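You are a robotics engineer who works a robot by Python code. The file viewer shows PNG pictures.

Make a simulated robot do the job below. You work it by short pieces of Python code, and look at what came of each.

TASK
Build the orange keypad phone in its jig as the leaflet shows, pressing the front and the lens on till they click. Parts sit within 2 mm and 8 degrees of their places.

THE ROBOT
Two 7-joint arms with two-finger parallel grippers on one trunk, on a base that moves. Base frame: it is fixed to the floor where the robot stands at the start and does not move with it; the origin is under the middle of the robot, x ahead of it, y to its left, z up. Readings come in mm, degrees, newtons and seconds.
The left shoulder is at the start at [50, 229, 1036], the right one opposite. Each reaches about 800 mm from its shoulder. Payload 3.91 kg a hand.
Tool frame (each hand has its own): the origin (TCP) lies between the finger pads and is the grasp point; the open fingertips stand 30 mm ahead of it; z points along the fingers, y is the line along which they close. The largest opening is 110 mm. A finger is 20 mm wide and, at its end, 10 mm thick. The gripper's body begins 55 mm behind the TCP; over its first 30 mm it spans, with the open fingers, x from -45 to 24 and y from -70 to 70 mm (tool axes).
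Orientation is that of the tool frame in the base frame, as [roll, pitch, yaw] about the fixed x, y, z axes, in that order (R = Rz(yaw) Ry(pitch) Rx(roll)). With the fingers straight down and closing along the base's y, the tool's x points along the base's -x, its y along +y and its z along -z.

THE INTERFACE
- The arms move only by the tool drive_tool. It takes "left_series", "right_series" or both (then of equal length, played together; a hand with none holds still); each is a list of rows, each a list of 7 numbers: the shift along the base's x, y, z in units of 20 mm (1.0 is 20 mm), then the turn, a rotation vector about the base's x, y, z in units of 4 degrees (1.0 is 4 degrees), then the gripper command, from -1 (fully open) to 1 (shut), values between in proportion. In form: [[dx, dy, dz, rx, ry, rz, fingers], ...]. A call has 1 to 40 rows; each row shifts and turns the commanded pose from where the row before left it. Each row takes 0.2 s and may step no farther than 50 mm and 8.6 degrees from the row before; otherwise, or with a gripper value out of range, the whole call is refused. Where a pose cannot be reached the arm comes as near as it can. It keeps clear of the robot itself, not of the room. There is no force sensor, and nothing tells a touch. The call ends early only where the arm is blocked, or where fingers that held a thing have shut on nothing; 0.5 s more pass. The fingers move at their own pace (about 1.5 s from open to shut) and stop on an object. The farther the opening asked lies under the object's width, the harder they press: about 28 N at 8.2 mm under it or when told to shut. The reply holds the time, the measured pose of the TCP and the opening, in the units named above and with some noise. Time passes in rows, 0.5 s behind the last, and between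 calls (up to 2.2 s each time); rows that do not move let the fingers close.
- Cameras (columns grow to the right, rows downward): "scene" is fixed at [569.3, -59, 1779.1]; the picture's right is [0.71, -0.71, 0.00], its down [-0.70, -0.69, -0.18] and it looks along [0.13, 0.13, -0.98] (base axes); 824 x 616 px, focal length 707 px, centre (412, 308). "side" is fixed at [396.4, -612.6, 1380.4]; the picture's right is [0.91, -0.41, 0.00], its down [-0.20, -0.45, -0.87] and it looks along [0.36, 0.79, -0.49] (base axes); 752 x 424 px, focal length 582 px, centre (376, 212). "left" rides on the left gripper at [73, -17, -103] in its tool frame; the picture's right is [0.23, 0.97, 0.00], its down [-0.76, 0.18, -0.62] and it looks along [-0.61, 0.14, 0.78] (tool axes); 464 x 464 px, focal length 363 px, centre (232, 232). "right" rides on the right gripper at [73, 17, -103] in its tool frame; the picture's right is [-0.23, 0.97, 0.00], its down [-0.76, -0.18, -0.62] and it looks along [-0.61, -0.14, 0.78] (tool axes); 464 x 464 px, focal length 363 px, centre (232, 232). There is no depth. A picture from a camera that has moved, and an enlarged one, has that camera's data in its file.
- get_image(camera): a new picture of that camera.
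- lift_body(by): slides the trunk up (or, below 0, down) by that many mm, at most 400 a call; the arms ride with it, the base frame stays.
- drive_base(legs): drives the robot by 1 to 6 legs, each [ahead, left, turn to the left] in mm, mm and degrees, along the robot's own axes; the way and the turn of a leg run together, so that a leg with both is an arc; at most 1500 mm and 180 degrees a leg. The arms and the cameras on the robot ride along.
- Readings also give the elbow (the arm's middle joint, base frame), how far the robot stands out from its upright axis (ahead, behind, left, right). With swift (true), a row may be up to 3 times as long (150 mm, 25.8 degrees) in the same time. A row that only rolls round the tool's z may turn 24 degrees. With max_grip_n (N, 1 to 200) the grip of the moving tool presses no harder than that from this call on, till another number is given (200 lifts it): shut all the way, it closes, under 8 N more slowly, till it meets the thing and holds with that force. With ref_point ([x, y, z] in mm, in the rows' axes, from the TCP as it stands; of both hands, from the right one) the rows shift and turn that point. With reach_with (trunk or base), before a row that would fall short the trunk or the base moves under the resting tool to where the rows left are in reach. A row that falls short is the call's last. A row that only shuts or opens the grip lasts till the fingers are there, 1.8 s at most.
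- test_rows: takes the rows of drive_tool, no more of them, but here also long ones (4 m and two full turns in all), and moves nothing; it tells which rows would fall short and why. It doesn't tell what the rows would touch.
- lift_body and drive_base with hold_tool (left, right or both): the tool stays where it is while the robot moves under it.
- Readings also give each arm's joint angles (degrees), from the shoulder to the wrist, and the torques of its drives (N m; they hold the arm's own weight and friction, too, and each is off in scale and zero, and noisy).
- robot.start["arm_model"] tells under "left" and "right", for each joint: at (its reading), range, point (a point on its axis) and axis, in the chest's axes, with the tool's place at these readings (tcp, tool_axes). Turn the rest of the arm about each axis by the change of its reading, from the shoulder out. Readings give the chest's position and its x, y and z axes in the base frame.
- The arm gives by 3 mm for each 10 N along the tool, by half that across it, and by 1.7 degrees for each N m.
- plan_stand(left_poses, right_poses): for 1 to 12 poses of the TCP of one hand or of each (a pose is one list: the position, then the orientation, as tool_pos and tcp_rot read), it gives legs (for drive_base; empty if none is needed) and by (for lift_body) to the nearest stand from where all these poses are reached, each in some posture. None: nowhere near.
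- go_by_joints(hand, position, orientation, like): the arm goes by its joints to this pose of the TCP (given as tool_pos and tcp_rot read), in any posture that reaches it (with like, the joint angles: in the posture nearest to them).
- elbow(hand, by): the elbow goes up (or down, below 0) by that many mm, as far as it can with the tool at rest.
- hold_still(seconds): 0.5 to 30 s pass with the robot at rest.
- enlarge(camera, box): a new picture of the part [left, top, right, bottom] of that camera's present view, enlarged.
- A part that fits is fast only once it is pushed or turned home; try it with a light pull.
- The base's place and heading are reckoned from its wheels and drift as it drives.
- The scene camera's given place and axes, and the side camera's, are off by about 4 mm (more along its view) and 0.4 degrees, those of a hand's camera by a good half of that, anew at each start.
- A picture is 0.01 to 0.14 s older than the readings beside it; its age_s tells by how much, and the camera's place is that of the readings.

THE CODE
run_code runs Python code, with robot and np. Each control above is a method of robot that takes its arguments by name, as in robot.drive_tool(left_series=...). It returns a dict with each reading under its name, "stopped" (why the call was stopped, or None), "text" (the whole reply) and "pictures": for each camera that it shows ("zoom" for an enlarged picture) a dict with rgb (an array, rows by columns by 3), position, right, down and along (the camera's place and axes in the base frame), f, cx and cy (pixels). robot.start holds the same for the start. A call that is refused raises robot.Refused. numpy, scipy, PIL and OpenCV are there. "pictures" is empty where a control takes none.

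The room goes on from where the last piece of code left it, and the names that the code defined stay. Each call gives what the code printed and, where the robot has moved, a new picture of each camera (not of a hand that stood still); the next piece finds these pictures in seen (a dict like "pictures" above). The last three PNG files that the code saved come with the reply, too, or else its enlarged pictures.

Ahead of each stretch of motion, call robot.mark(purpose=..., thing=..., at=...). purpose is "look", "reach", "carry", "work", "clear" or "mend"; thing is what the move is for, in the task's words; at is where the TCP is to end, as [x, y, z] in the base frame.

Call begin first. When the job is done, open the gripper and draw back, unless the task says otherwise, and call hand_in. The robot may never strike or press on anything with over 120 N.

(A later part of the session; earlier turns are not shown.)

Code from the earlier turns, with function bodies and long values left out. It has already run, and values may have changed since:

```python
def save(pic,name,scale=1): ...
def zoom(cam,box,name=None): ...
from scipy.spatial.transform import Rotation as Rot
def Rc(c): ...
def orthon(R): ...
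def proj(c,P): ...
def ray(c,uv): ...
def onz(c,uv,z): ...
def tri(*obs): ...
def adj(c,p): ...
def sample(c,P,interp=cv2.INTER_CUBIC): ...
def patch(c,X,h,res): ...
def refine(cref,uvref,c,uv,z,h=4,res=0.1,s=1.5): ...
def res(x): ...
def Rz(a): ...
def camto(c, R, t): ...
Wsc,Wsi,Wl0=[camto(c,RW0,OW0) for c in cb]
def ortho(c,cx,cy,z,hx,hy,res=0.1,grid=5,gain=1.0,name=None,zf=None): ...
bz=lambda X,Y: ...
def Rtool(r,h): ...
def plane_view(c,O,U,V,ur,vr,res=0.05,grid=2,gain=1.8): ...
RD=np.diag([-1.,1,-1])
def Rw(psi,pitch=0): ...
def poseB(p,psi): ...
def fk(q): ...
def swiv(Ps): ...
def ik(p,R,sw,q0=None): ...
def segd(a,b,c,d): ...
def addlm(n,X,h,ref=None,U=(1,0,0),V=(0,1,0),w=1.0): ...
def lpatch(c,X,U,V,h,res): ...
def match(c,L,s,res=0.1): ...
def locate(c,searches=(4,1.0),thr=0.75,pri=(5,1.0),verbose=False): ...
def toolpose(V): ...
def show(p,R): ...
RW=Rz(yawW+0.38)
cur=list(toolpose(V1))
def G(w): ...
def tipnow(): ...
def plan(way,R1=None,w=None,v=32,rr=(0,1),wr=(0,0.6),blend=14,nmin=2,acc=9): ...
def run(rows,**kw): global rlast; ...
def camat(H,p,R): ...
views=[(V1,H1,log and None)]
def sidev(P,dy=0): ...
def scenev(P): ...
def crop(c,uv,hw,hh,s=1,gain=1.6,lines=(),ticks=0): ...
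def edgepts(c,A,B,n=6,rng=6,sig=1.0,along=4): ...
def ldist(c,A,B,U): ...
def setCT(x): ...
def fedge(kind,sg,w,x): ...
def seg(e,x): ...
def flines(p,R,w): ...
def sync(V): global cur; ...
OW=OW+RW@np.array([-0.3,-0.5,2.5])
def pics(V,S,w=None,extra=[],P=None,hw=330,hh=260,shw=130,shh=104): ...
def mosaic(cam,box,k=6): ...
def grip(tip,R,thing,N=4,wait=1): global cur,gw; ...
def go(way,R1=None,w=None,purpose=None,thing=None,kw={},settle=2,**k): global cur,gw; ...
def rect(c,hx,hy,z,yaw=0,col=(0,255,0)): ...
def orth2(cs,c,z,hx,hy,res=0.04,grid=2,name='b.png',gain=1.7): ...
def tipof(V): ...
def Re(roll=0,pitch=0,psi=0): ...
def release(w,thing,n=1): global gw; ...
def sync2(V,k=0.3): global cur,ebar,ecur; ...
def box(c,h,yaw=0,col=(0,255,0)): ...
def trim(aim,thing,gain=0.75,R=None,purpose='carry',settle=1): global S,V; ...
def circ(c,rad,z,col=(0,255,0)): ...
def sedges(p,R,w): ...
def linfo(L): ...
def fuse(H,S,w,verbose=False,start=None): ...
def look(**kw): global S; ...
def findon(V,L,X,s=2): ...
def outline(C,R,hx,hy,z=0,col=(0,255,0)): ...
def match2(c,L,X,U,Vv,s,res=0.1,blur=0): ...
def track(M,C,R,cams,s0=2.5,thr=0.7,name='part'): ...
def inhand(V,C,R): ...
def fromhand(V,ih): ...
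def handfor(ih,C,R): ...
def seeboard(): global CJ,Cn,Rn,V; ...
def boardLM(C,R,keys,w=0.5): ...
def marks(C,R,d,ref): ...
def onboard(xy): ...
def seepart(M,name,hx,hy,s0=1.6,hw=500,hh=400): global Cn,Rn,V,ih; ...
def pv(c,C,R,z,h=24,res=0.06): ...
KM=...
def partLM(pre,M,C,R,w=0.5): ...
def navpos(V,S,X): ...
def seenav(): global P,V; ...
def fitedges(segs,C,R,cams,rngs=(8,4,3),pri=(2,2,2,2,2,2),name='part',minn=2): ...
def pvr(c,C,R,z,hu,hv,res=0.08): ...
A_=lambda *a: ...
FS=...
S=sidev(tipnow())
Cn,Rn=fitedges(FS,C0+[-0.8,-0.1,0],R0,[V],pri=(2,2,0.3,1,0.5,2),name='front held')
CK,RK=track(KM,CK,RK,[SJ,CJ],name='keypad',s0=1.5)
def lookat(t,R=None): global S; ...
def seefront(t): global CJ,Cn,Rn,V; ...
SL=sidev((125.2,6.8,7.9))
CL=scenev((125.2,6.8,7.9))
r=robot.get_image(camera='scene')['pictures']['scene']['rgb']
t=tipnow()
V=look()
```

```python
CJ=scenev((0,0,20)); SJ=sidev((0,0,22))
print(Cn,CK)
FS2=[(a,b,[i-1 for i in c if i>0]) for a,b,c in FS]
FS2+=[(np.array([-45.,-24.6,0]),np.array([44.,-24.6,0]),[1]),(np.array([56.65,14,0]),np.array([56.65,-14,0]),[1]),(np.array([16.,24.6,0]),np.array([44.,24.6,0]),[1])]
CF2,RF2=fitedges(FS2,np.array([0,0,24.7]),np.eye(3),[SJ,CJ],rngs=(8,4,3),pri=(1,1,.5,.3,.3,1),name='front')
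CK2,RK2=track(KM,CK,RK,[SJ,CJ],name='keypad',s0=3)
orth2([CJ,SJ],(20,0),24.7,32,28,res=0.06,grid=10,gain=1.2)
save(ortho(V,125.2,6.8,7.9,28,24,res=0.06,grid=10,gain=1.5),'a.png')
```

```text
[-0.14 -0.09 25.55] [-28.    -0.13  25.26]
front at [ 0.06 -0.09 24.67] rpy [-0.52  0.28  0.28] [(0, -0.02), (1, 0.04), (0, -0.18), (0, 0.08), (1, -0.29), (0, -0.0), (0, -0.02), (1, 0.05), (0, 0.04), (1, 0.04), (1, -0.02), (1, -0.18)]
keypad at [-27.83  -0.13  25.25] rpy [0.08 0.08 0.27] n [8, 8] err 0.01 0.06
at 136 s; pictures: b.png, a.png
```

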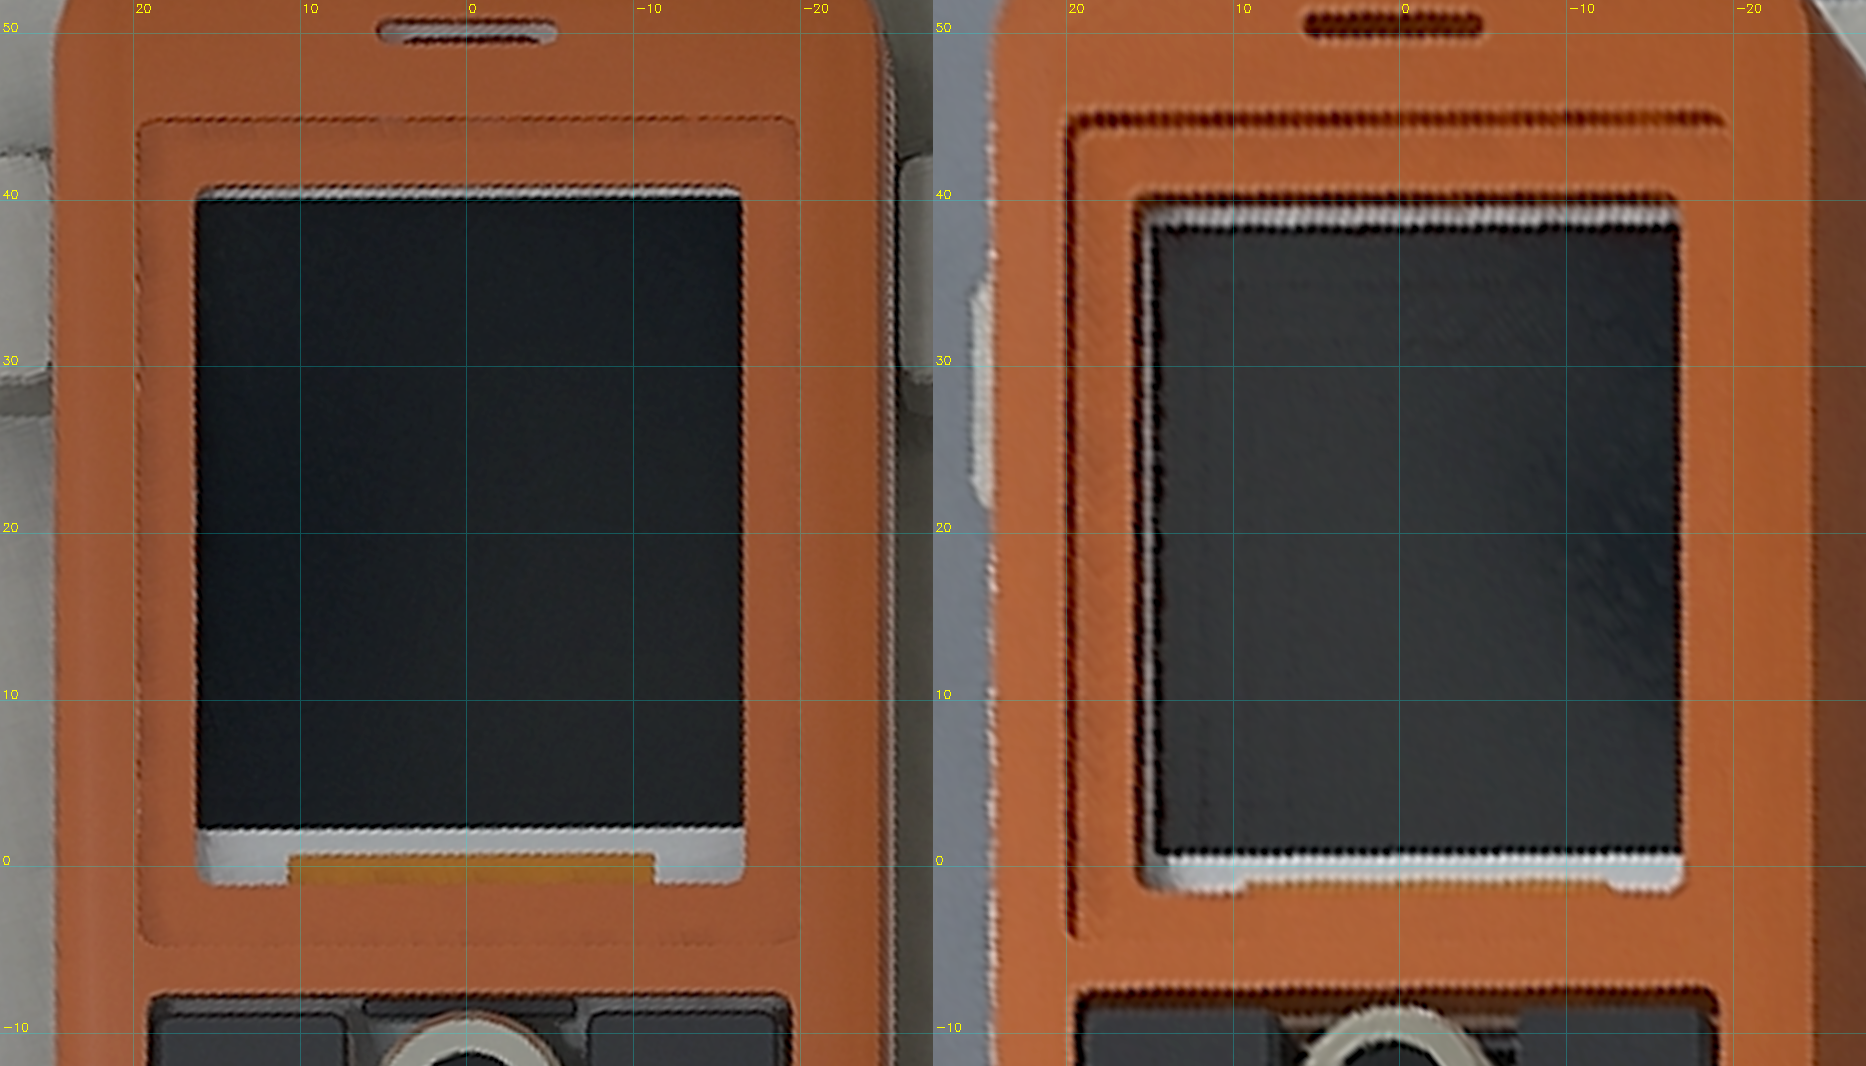

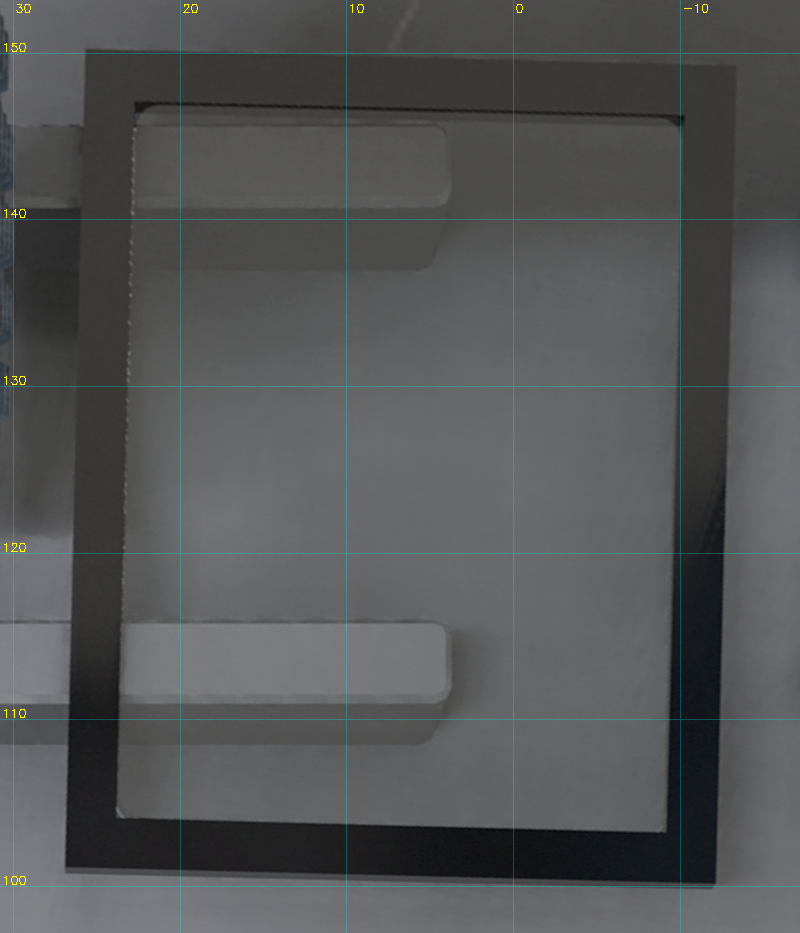

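```python
CK,RK=CK2,RK2; partLM('K_',KM,CK,RK)
CJ0,SJ0=CJ,SJ
a_=lambda *v:np.array(v,float)
LS=[(a_(24.5,17,0),a_(24.5,-17,0),[0,2]),(a_(24.5,17,0),a_(24.5,2,0),[1]),
    (a_(-21.5,14,0),a_(-21.5,-14,0),[0,1,2]),
    (a_(-22,19.5,0),a_(-8,19.5,0),[0,1,2]),(a_(15,19.5,0),a_(23,19.5,0),[0,1,2]),
    (a_(-22,-19.5,0),a_(-8,-19.5,0),[0]),(a_(15,-19.5,0),a_(23,-19.5,0),[0]),
    (a_(-19,-16.5,0),a_(-8,-16.5,0),[1,2]),(a_(-24.5,17,0),a_(-24.5,-17,0),[0])]
Rz=lambda d:Rot.from_euler('z',d,degrees=True).as_matrix()
CLs,RLs=fitedges(LS,a_(125.2,6.8,7.9),Rz(-1.5),[V,S,Wsc],rngs=(5,3,2),pri=(1,1,1,.3,.3,1),name='lens')
P=CLs+RLs@[-24.5,19.5,0]; Q=CLs+RLs@[21.5,16.5,0]
save(np.hstack([crop(V,proj(V,P),70,55,s=7)[::-1,::-1],crop(V,proj(V,Q),70,55,s=7)[::-1,::-1]]),'a.png')
P=CLs+RLs@[-24.5,-19.5,0]
save(crop(S,proj(S,P),50,35,s=10,lines=[([P,P+[0,0,-1]],(255,0,0))]),'b.png')
print(V['position'],V['f'])
```

```text
lens at [125.16   6.78   8.01] rpy [-0.05 -0.11 -1.46] [(0, -0.01), (2, -0.01), (1, -0.01), (0, -0.0), (1, 0.05), (2, -0.01), (0, -0.01), (1, -0.02), (2, -0.0), (0, -0.04), (1, -0.02), (2, -0.0), (0, 0.02), (0, 0.02), (1, 0.01), (2, -0.0), (0, 0.02)]
[ 54.85  24.75 150.88] 1815.5
at 136 s; pictures: a.png, b.png
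```

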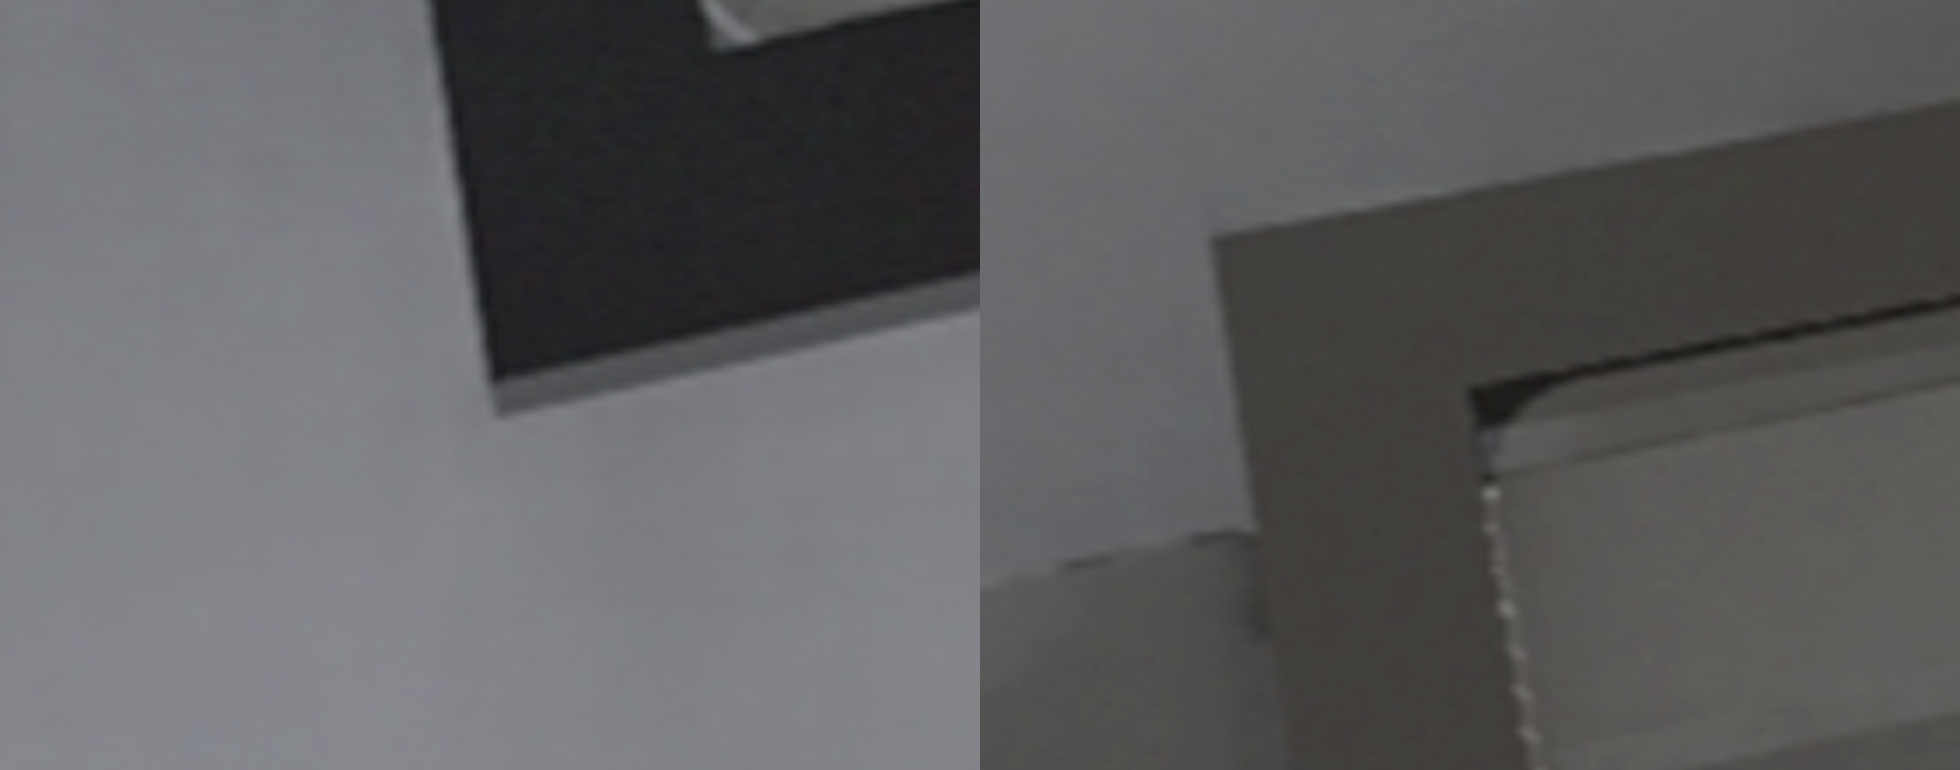

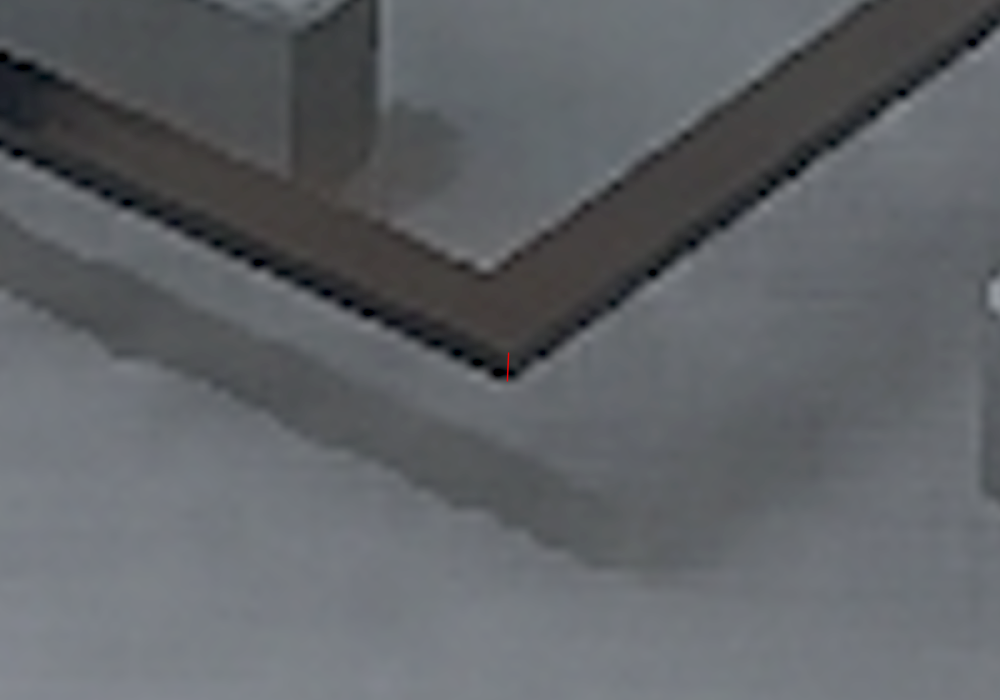

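```python
ebar=np.array([-0.05,-0.75,1.45]); V['used']=1
sync2(V,0.45)
go([[128.7,6.8,6.65]],Re(0,0,-1.46),purpose='reach',thing='lens',acc=5,settle=5)
V=look(); pics(V,S,hw=600,hh=480,shw=200,shh=160,extra=[outline(CLs,RLs,24.5,19.5)])
```

```text
e [ 0.58 -1.17  2.41] mean [-0.05 -0.75  1.45]
t 137.8 rows 9 stopped None width 47.4 read tip [129.4   6.5   7.3] q [75.4, 25.9, -99.3, 67.7, -96.9, 70.6, -134.7] tau [16.77, 0.88, 5.6, 0.66, 0.04, 0.13, -0.1]
tip [129.01   6.57   6.26] roll/pitch/psi [-0.03  0.04 -1.26]
   off aim [ 0.31 -0.23 -0.39] sd [0.07 0.07 0.11 0.17 0.3  0.09] side px [0.1, 0.1, 0.2, -0.7, 0.2] {'sTR': 0.02, 'm13': 0.02, 'm14': 0.07, 'm16': 0.05}
at 138 s; pictures: scene, right, side, a.png
```

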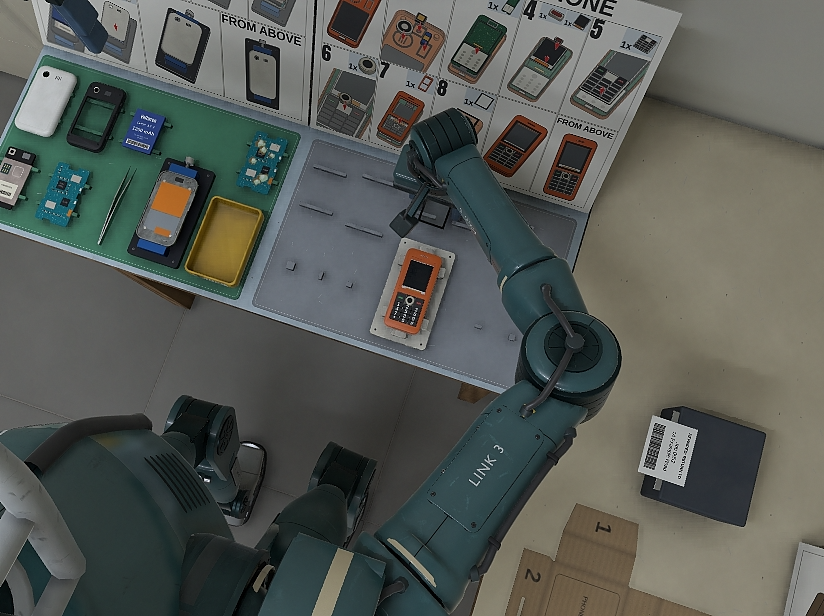

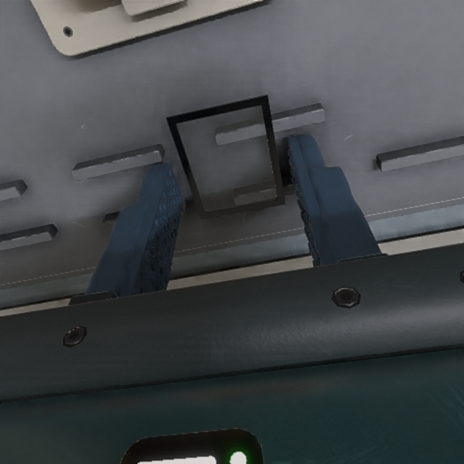

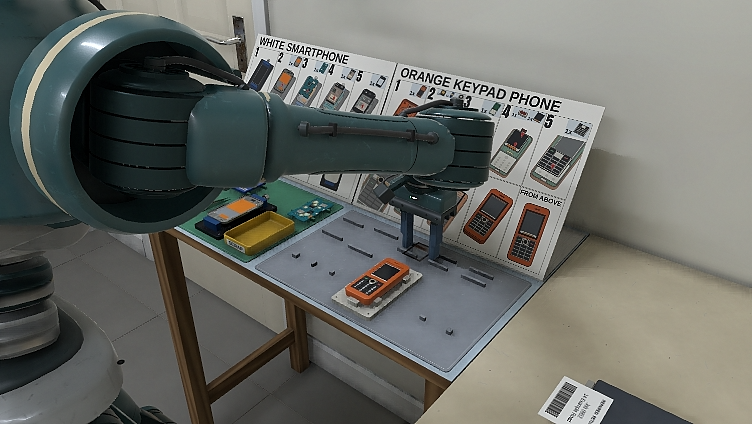

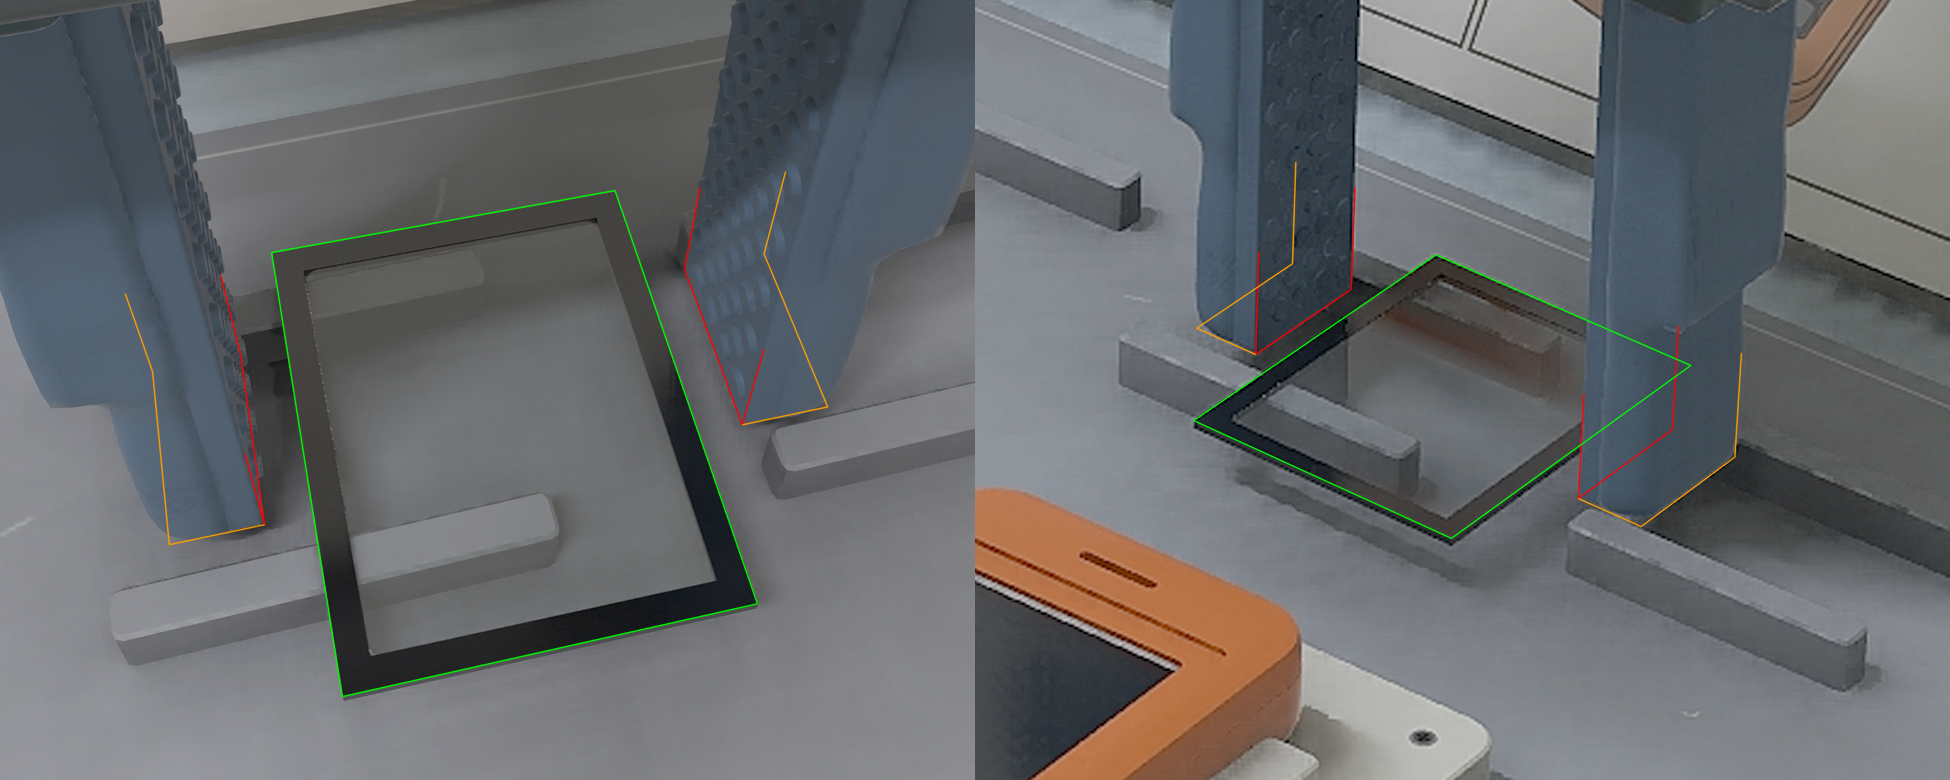

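```python
d=np.array([0,0.05,0.3]); cur=[cur[0]+d,cur[1]]
robot.mark(purpose='reach',thing='lens',at=[float(a) for a in OW+RW@cur[0]])
run([[float(a) for a in RW@d/20]+[0.,0.,0.,1.],[0.]*6+[1.]],max_grip_n=5); gw=0.
V=look()
LS2=[(a_(24.5,17,0),a_(24.5,-17,0),[0]),(a_(24.5,17,0),a_(24.5,4,0),[1]),
    (a_(-21.5,14,0),a_(-21.5,-14,0),[0,1,2]),
    (a_(-22,19.5,0),a_(-9,19.5,0),[0,1,2]),
    (a_(-22,-19.5,0),a_(-8,-19.5,0),[0]),(a_(16,-19.5,0),a_(23,-19.5,0),[0]),
    (a_(-19,-16.5,0),a_(-8,-16.5,0),[1,2]),(a_(-24.5,17,0),a_(-24.5,-17,0),[0])]
Cn,Rn=fitedges(LS2,CLs,RLs,[V,S],rngs=(5,3,2),pri=(1,1,1,1,1,1),name='lens')
ih=inhand(V,Cn,Rn); print(ih[0],Rot.from_matrix(RD@ih[1]).as_euler('xyz',degrees=True))
pics(V,S,hw=600,hh=480,shw=200,shh=160,extra=[outline(Cn,Rn,24.5,19.5)])
```

```text
t 139.3 rows 2 stopped None width 38.5 read tip [129.5   6.4   7.4] q [75.4, 25.9, -99.3, 67.7, -96.9, 70.6, -134.4] tau [16.64, 0.68, 5.47, 0.73, 0.04, 0.14, -0.08]
tip [129.15   6.45   5.48] roll/pitch/psi [-1.43 -0.04 -1.66]
   off aim [ 0.45 -0.4  -1.47] sd [0.09 0.09 0.16 0.33 0.33 0.13] side px [1.0, -0.5, 0.3, -0.3, 1.0] {'sTR': 0.02, 'm16': 0.19}
lens at [124.92   6.72   8.38] rpy [ 0.4  -0.31 -1.33] [(1, 0.01), (0, 0.03), (1, -0.15), (0, 0.03), (1, 0.03), (0, -0.09), (0, 0.02), (1, 0.01), (0, 0.01)]
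[ 4.23  0.07 -2.91] [ 1.83 -0.28  0.33]
at 139 s; pictures: scene, right, side, a.png
```

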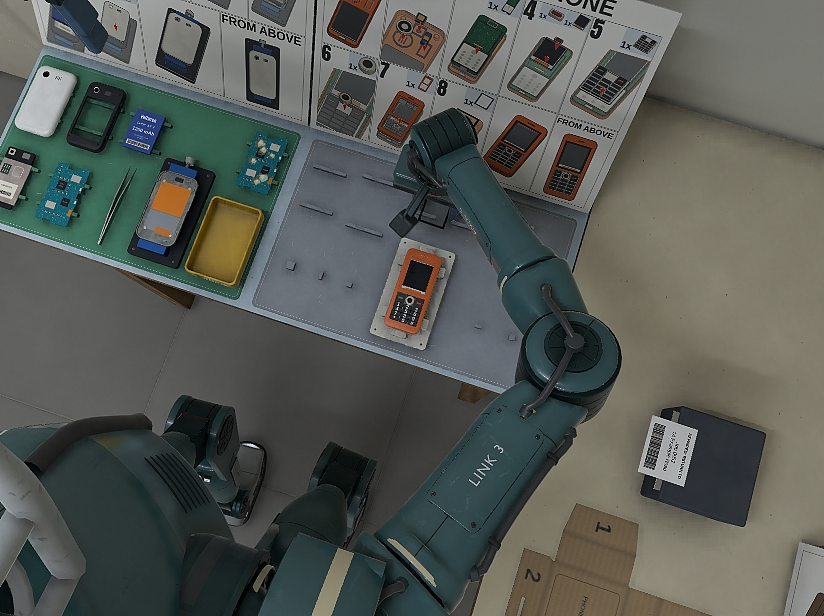

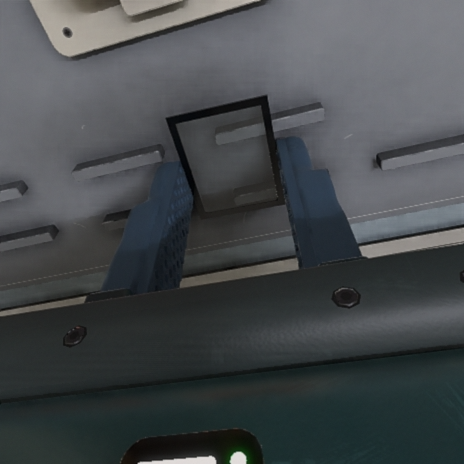

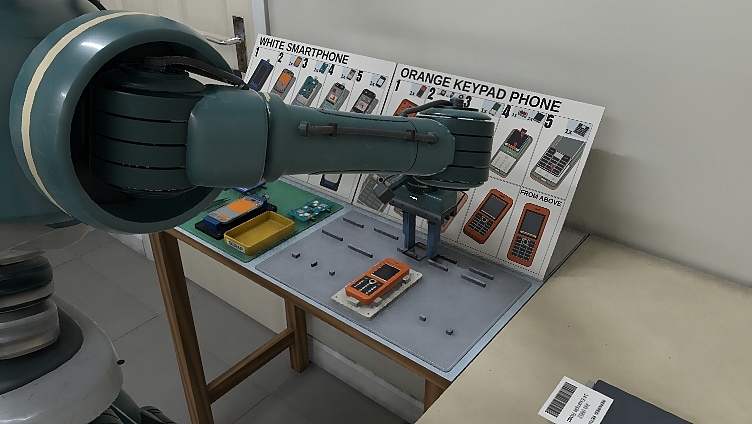

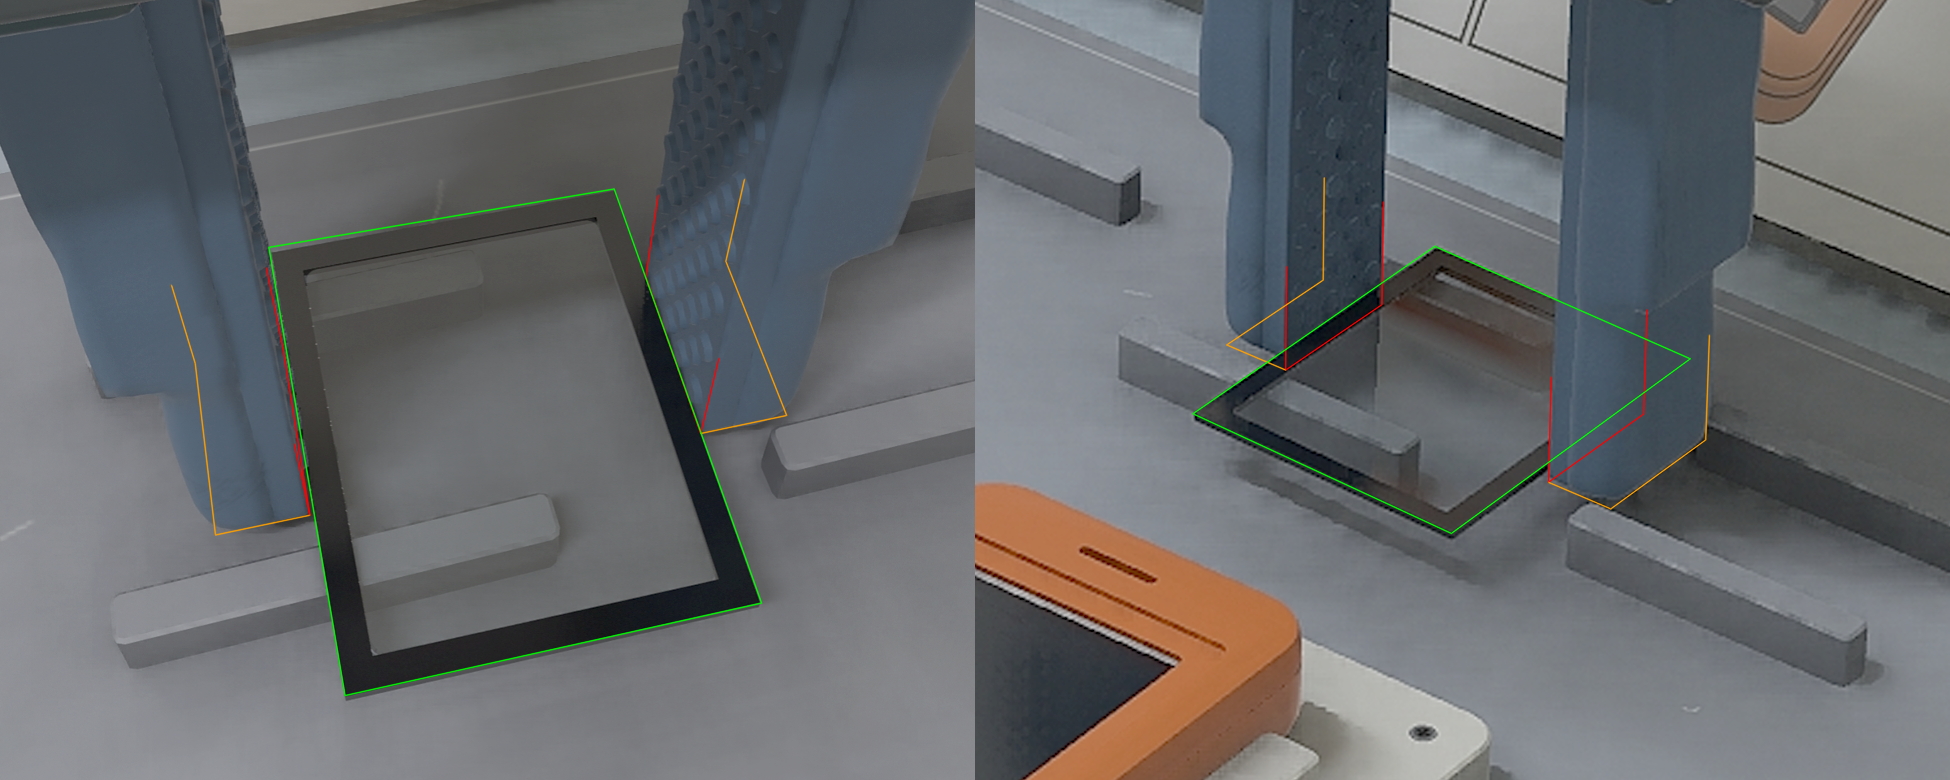

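```python
p,R=toolpose(views[-2])
for A,B in sedges(p,R,47.4): print((A-tipof(views[-2])).round(1),(B-tipof(views[-2])).round(1))
```

```text
[-8.  24.7 -0. ] [ 6.5 24.3 -0. ]
[ -6.7 -33.6   0. ] [  5.3 -33.8   0. ]
[  9.  -33.9   4. ] [  9.  -33.9   9. ]
[-9.  33.9  4. ] [-9.  33.9  9. ]
[-9.2 25.7  0.1] [-9.2 27.3  0.1]
at 139 s; pictures: none, as the robot has not moved
```

```python
sedges0=sedges
def sedges(p,R,w): return sedges0(p,R,w)[1:]
V=lookat((129.05,6.55,6.5),Re(0,0,-1.3))
LS2=[(a_(24.5,17,0),a_(24.5,-17,0),[0]),(a_(24.5,17,0),a_(24.5,4,0),[1]),
    (a_(-21.5,14,0),a_(-21.5,-14,0),[0,1,2]),
    (a_(-22,19.5,0),a_(-9,19.5,0),[0,1,2]),(a_(-4,19.5,0),a_(12,19.5,0),[1]),
    (a_(-22,-19.5,0),a_(-8,-19.5,0),[0]),(a_(16,-19.5,0),a_(23,-19.5,0),[0]),
    (a_(-19,-16.5,0),a_(-8,-16.5,0),[1,2]),(a_(-24.5,17,0),a_(-24.5,-17,0),[0])]
Cn,Rn=fitedges(LS2,CLs,RLs,[V,S],rngs=(5,3,2),pri=(1,1,1,1,1,1),name='lens')
ih=inhand(V,Cn,Rn); print(ih[0],Rot.from_matrix(RD@ih[1]).as_euler('xyz',degrees=True))
pics(V,S,hw=600,hh=480,shw=200,shh=160,extra=[outline(Cn,Rn,24.5,19.5)])
```

```text
tip [129.04   6.55   6.38] roll/pitch/psi [-0.   -0.01 -1.56]
   off aim [ 0.34 -0.3  -0.57] sd [0.07 0.08 0.13 0.21 0.31 0.1 ] side px [0.2, -0.2, -0.4, 0.2] {'sTR': 0.03, 'm13': 0.03, 'm14': 0.1, 'm16': 0.07}
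lens at [125.09   6.66   8.34] rpy [ 0.36 -0.08 -1.49] [(0, 0.01), (1, -0.01), (0, -0.02), (1, -0.02), (0, -0.01), (1, -0.03), (1, -0.02), (0, 0.01), (0, -0.01), (1, -0.01), (0, 0.0)]
[ 3.95 -0.   -1.96] [ 0.36 -0.06  0.07]
at 139 s; pictures: a.png
```

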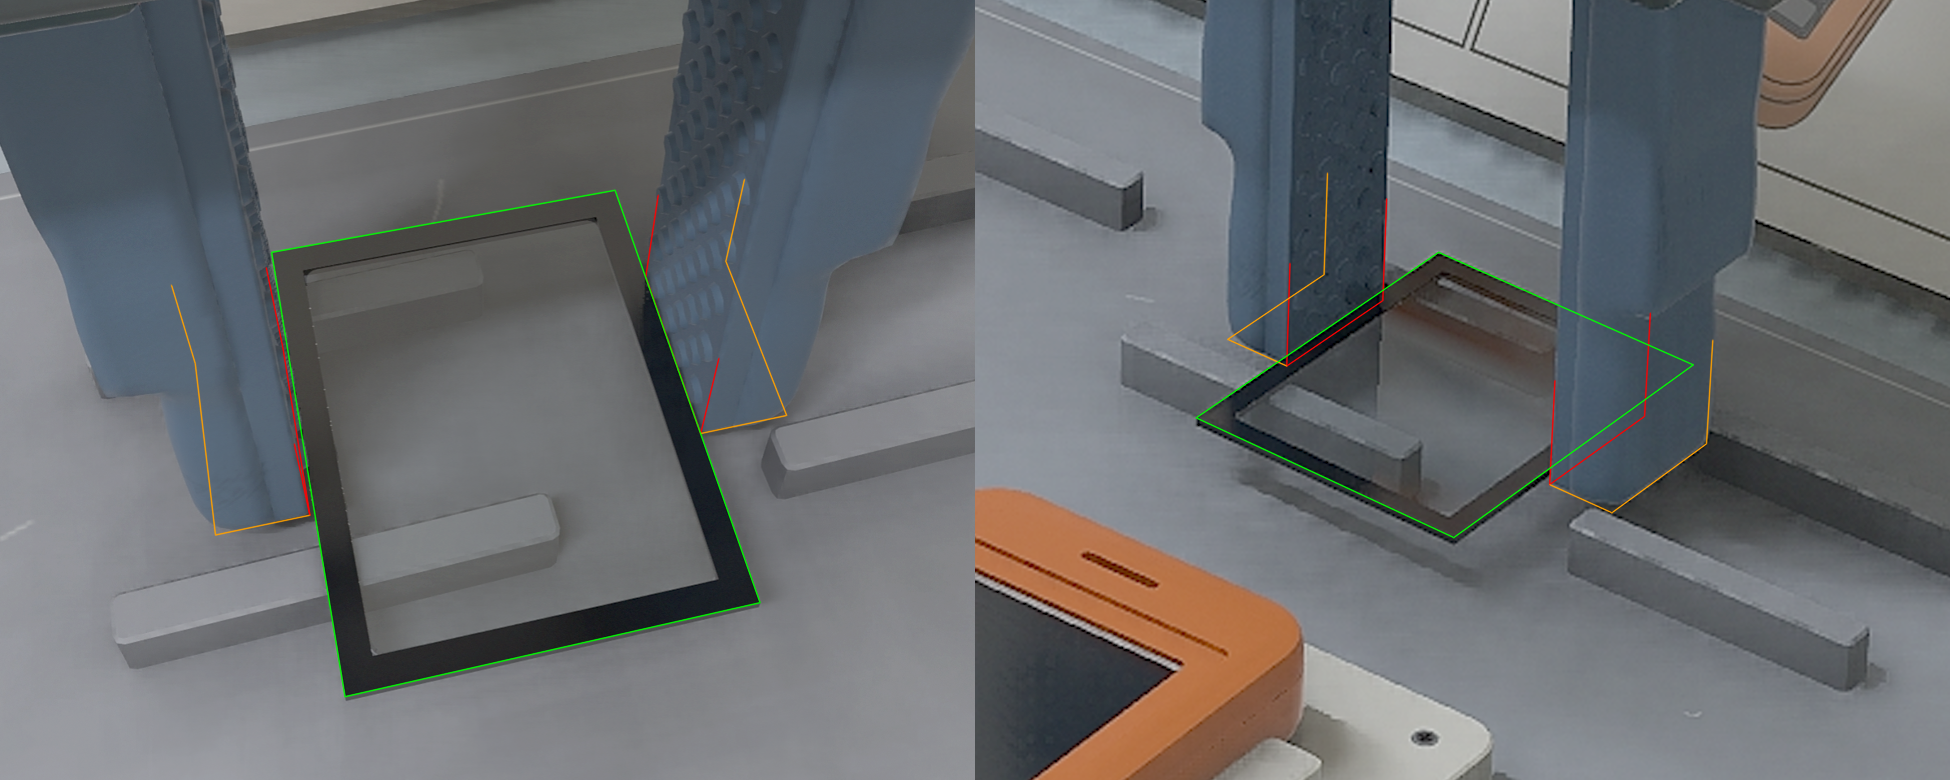

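```python
ebar=np.array([0.75,-0.58,1.4]); V['used']=1
sync2(V,0.0)
t=tipnow()
go([t+[0,0,32],[24.0,0.0,42],[24.0,0.0,29.5]],Re(0,0,0.15),purpose='carry',thing='lens',acc=5,settle=5,rr=(0.15,0.8),blend=18)
V=look(); CJ=scenev((0,0,20))
Cn,Rn=fromhand(V,ih); print(Cn)
CR=CF2+a_(20,0.05,0); RR=Rz(0.25)
pics(V,S,hw=600,hh=480,shw=200,shh=160,extra=[])
save(np.hstack([ortho(V,Cn[0],Cn[1],Cn[2],28,24,res=0.06,grid=10,gain=1.5),ortho(V,20,0,24.7,28,24,res=0.06,grid=10,gain=1.5)]),'b.png')
```

```text
e [ 0.57 -1.23  1.31] mean [ 0.75 -0.58  1.4 ]
t 143.0 rows 18 stopped None width 38.5 read tip [23.6 -0.7 30.8] q [78.3, 40.5, -103.1, 100.1, -102.8, 71.4, -117.3] tau [14.32, 1.28, 5.99, 1.19, 0.03, 0.09, -0.09]
tip [23.3  -0.63 29.73] roll/pitch/psi [ 0.13  0.03 -0.23]
   off aim [-0.7  -0.63  0.23] sd [0.06 0.07 0.12 0.09 0.29 0.05] side px [0.2, 0.9, -1.1, 0.1] {'m0': 0.04, 'm5': 0.04, 'm9': 0.04, 'K_g': 0.03, 'K_r': 0.03, 'K_1': 0.05, 'K_3': 0.03, 'K_5': 0.03}
[19.35 -0.62 31.69]
at 143 s; pictures: scene, right, side, a.png, b.png
```

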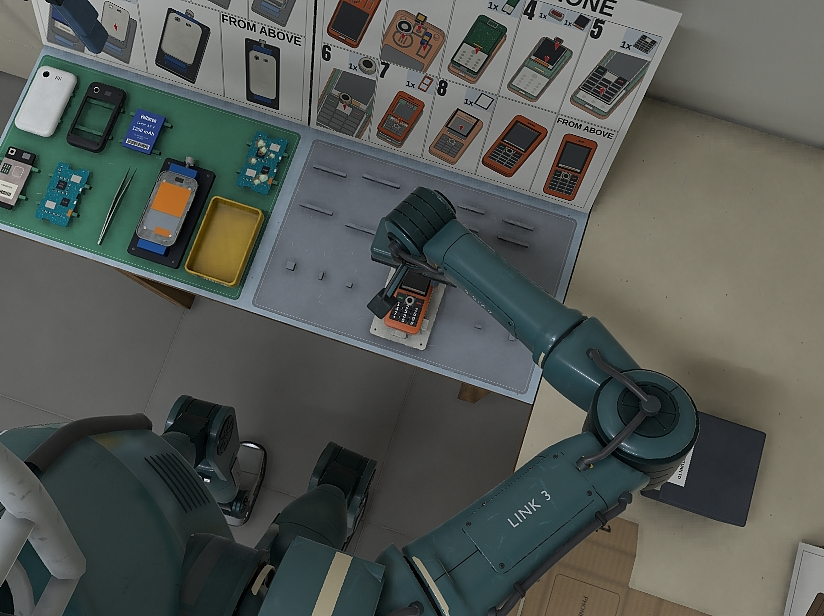

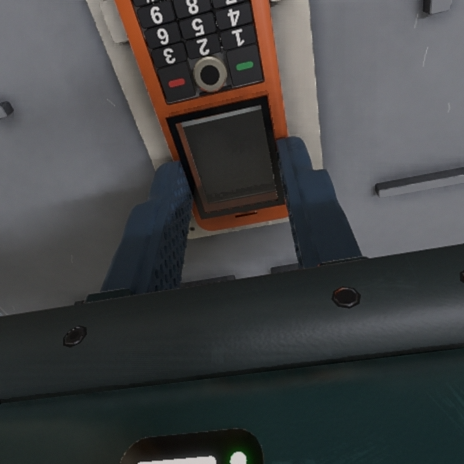

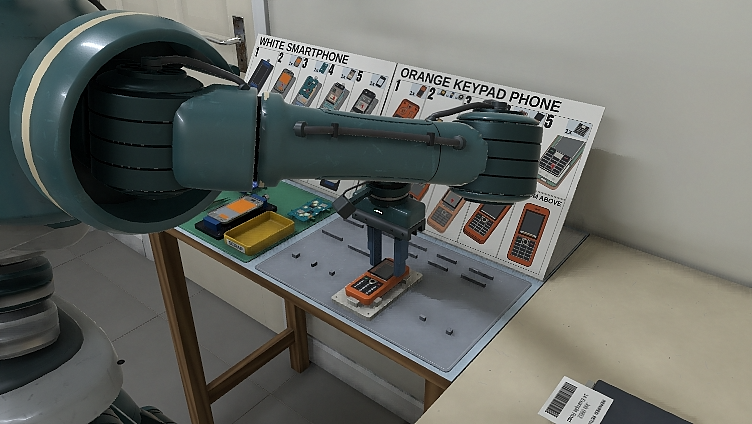

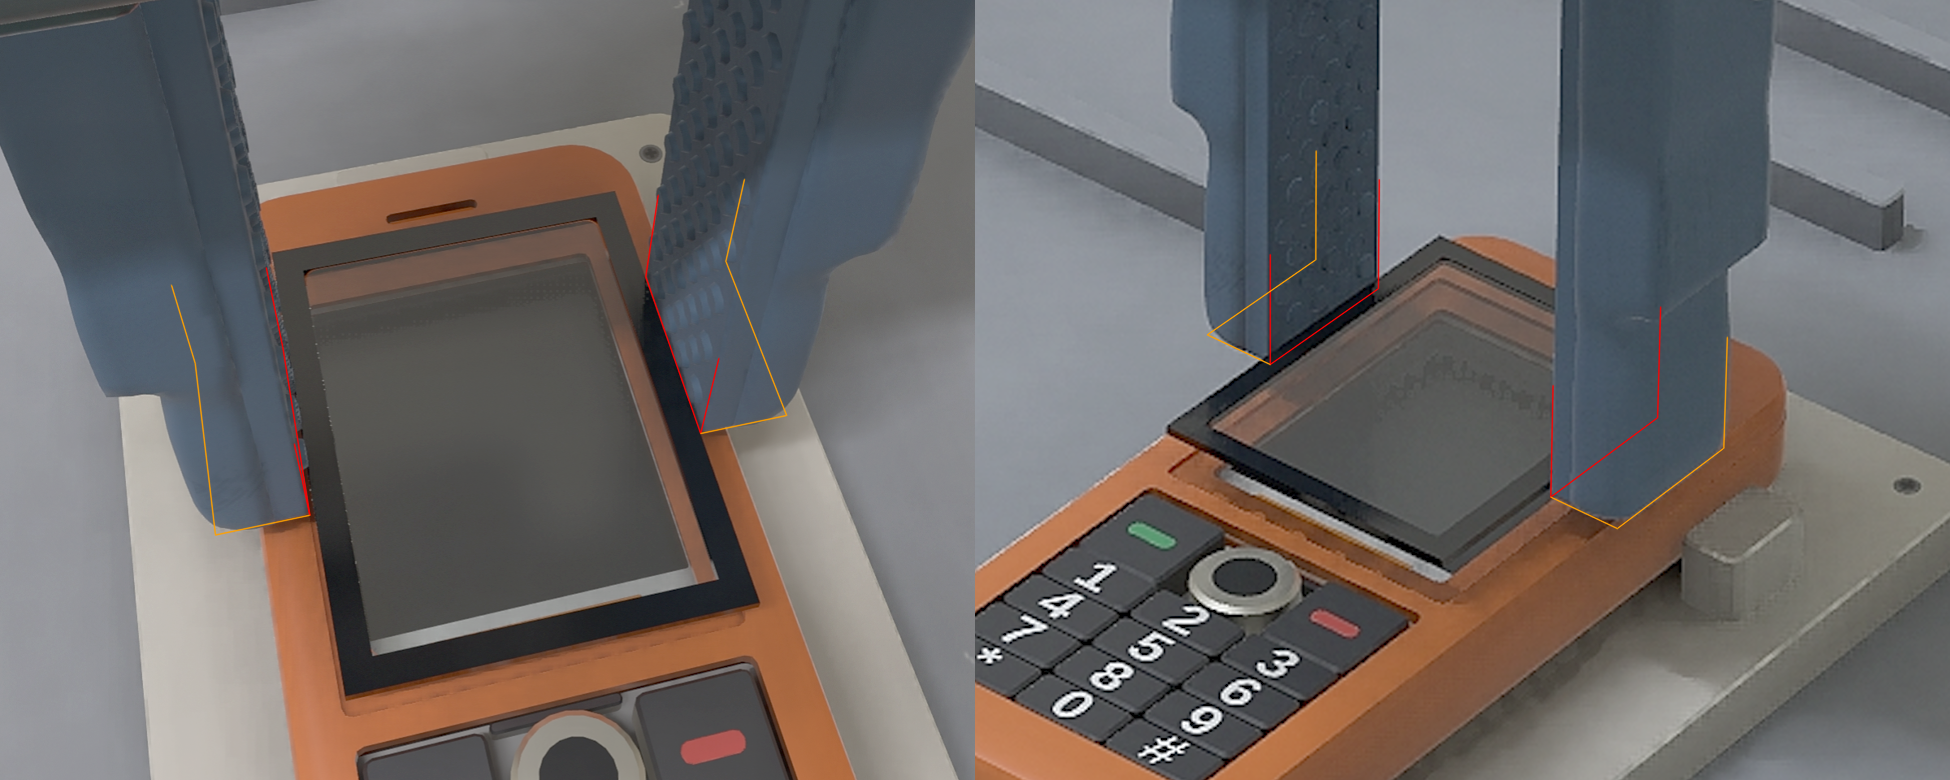

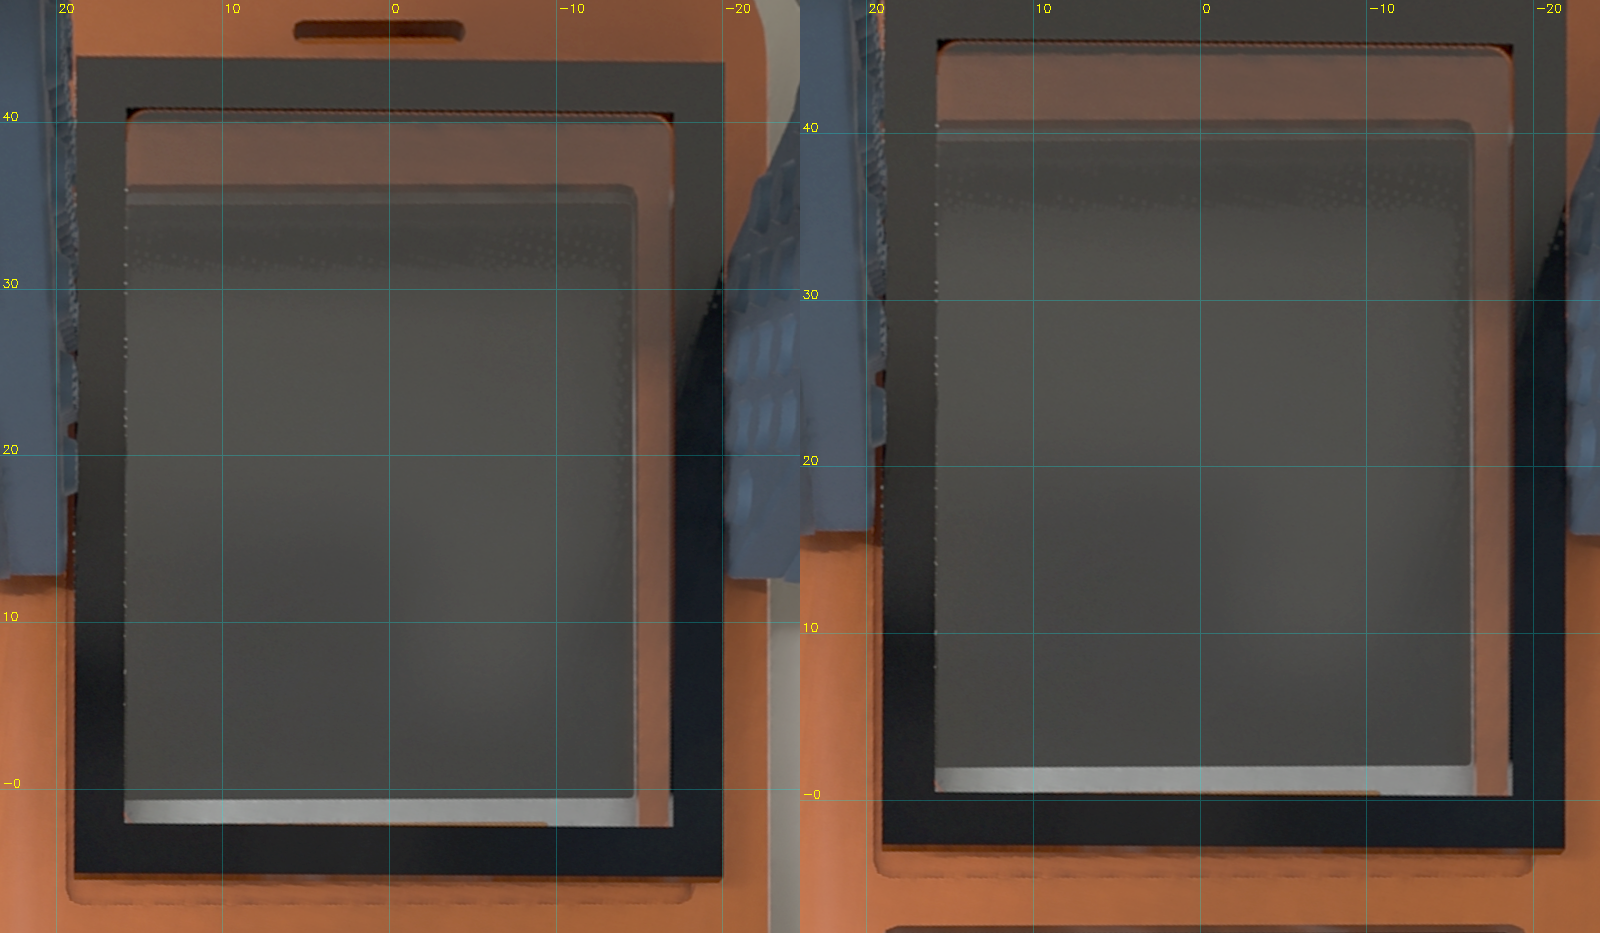

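```python
LS3=[(a_(24.5,17,0),a_(24.5,-17,0),[0]),(a_(24.5,18.5,0),a_(24.5,4,0),[1]),
    (a_(-21.5,14,0),a_(-21.5,-14,0),[0]),
    (a_(-22,19.5,0),a_(-9,19.5,0),[0,1]),(a_(16,19.5,0),a_(23,19.5,0),[1]),
    (a_(-22,-19.5,0),a_(-8,-19.5,0),[0]),(a_(16,-19.5,0),a_(23,-19.5,0),[0]),
    (a_(-19,-16.5,0),a_(10,-16.5,0),[0])]
Cn,Rn=fitedges(LS3,*fromhand(V,ih),[V,S],rngs=(4,2.5),pri=(1,1,1,.5,.5,1),name='lens')
i2=inhand(V,Cn,Rn); print(i2[0],Rot.from_matrix(RD@i2[1]).as_euler('xyz',degrees=True))
CR=a_(20.08,-0.07,24.7)
dyaw=Rot.from_matrix(RD@i2[1]).as_euler('xyz',degrees=True)[2]
aim=a_(CR[0]+i2[0][0],CR[1]-i2[0][1]+0.02,25.6); RA=Re(0,0,0.25-dyaw); print(aim,0.25-dyaw)
assert np.linalg.norm(aim-[24.05,-0.07,25.6])<0.4 and abs(dyaw)<0.4
sync2(V,0.5)
go([aim],RA,purpose='carry',thing='lens',acc=3,settle=5)
V=look(); print(tipof(V)-aim)
Cn,Rn=fitedges(LS3,*fromhand(V,i2),[V,S],rngs=(4,2.5),pri=(1,1,1,.5,.5,1),name='lens')
pics(V,S,hw=600,hh=480,shw=200,shh=160,extra=[])
```

```text
lens at [19.35 -0.6  31.65] rpy [ 0.49  0.21 -0.14] [(0, -0.05), (1, 0.05), (0, -0.0), (0, 0.02), (1, -0.01), (1, -0.01), (0, 0.01), (0, 0.03), (0, -0.23)]
[ 3.95  0.02 -1.92] [0.37 0.18 0.09]
[24.03 -0.07 25.6 ] 0.164870642422271
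   e [ 0.05 -1.21  1.63] mean [ 0.61 -0.71  1.45]
t 144.7 rows 8 stopped None width 38.5 read tip [25.6 -0.8 25.9] q [77.9, 40.2, -103.3, 99.4, -103.1, 71.0, -118.0] tau [13.67, 1.11, 5.82, 1.46, 0.13, 0.08, -0.14]
tip [24.32 -0.41 25.43] roll/pitch/psi [ 0.12 -0.09  0.26]
   off aim [ 0.28 -0.34 -0.17] sd [0.07 0.07 0.12 0.09 0.29 0.06] side px [0.2, 1.4, -0.5, 0.2] {'m0': 0.01, 'm5': 0.04, 'm9': 0.12, 'K_g': 0.05, 'K_r': 0.03, 'K_1': 0.11, 'K_3': 0.08, 'K_5': 0.08}
[ 0.28 -0.34 -0.17]
lens at [20.37 -0.42 27.33] rpy [0.5  0.06 0.3 ] [(0, -0.04), (1, 0.05), (0, 0.01), (0, 0.02), (1, -0.01), (1, 0.0), (0, 0.02), (0, 0.01), (0, -0.22)]
at 145 s; pictures: scene, right, side, a.png
```

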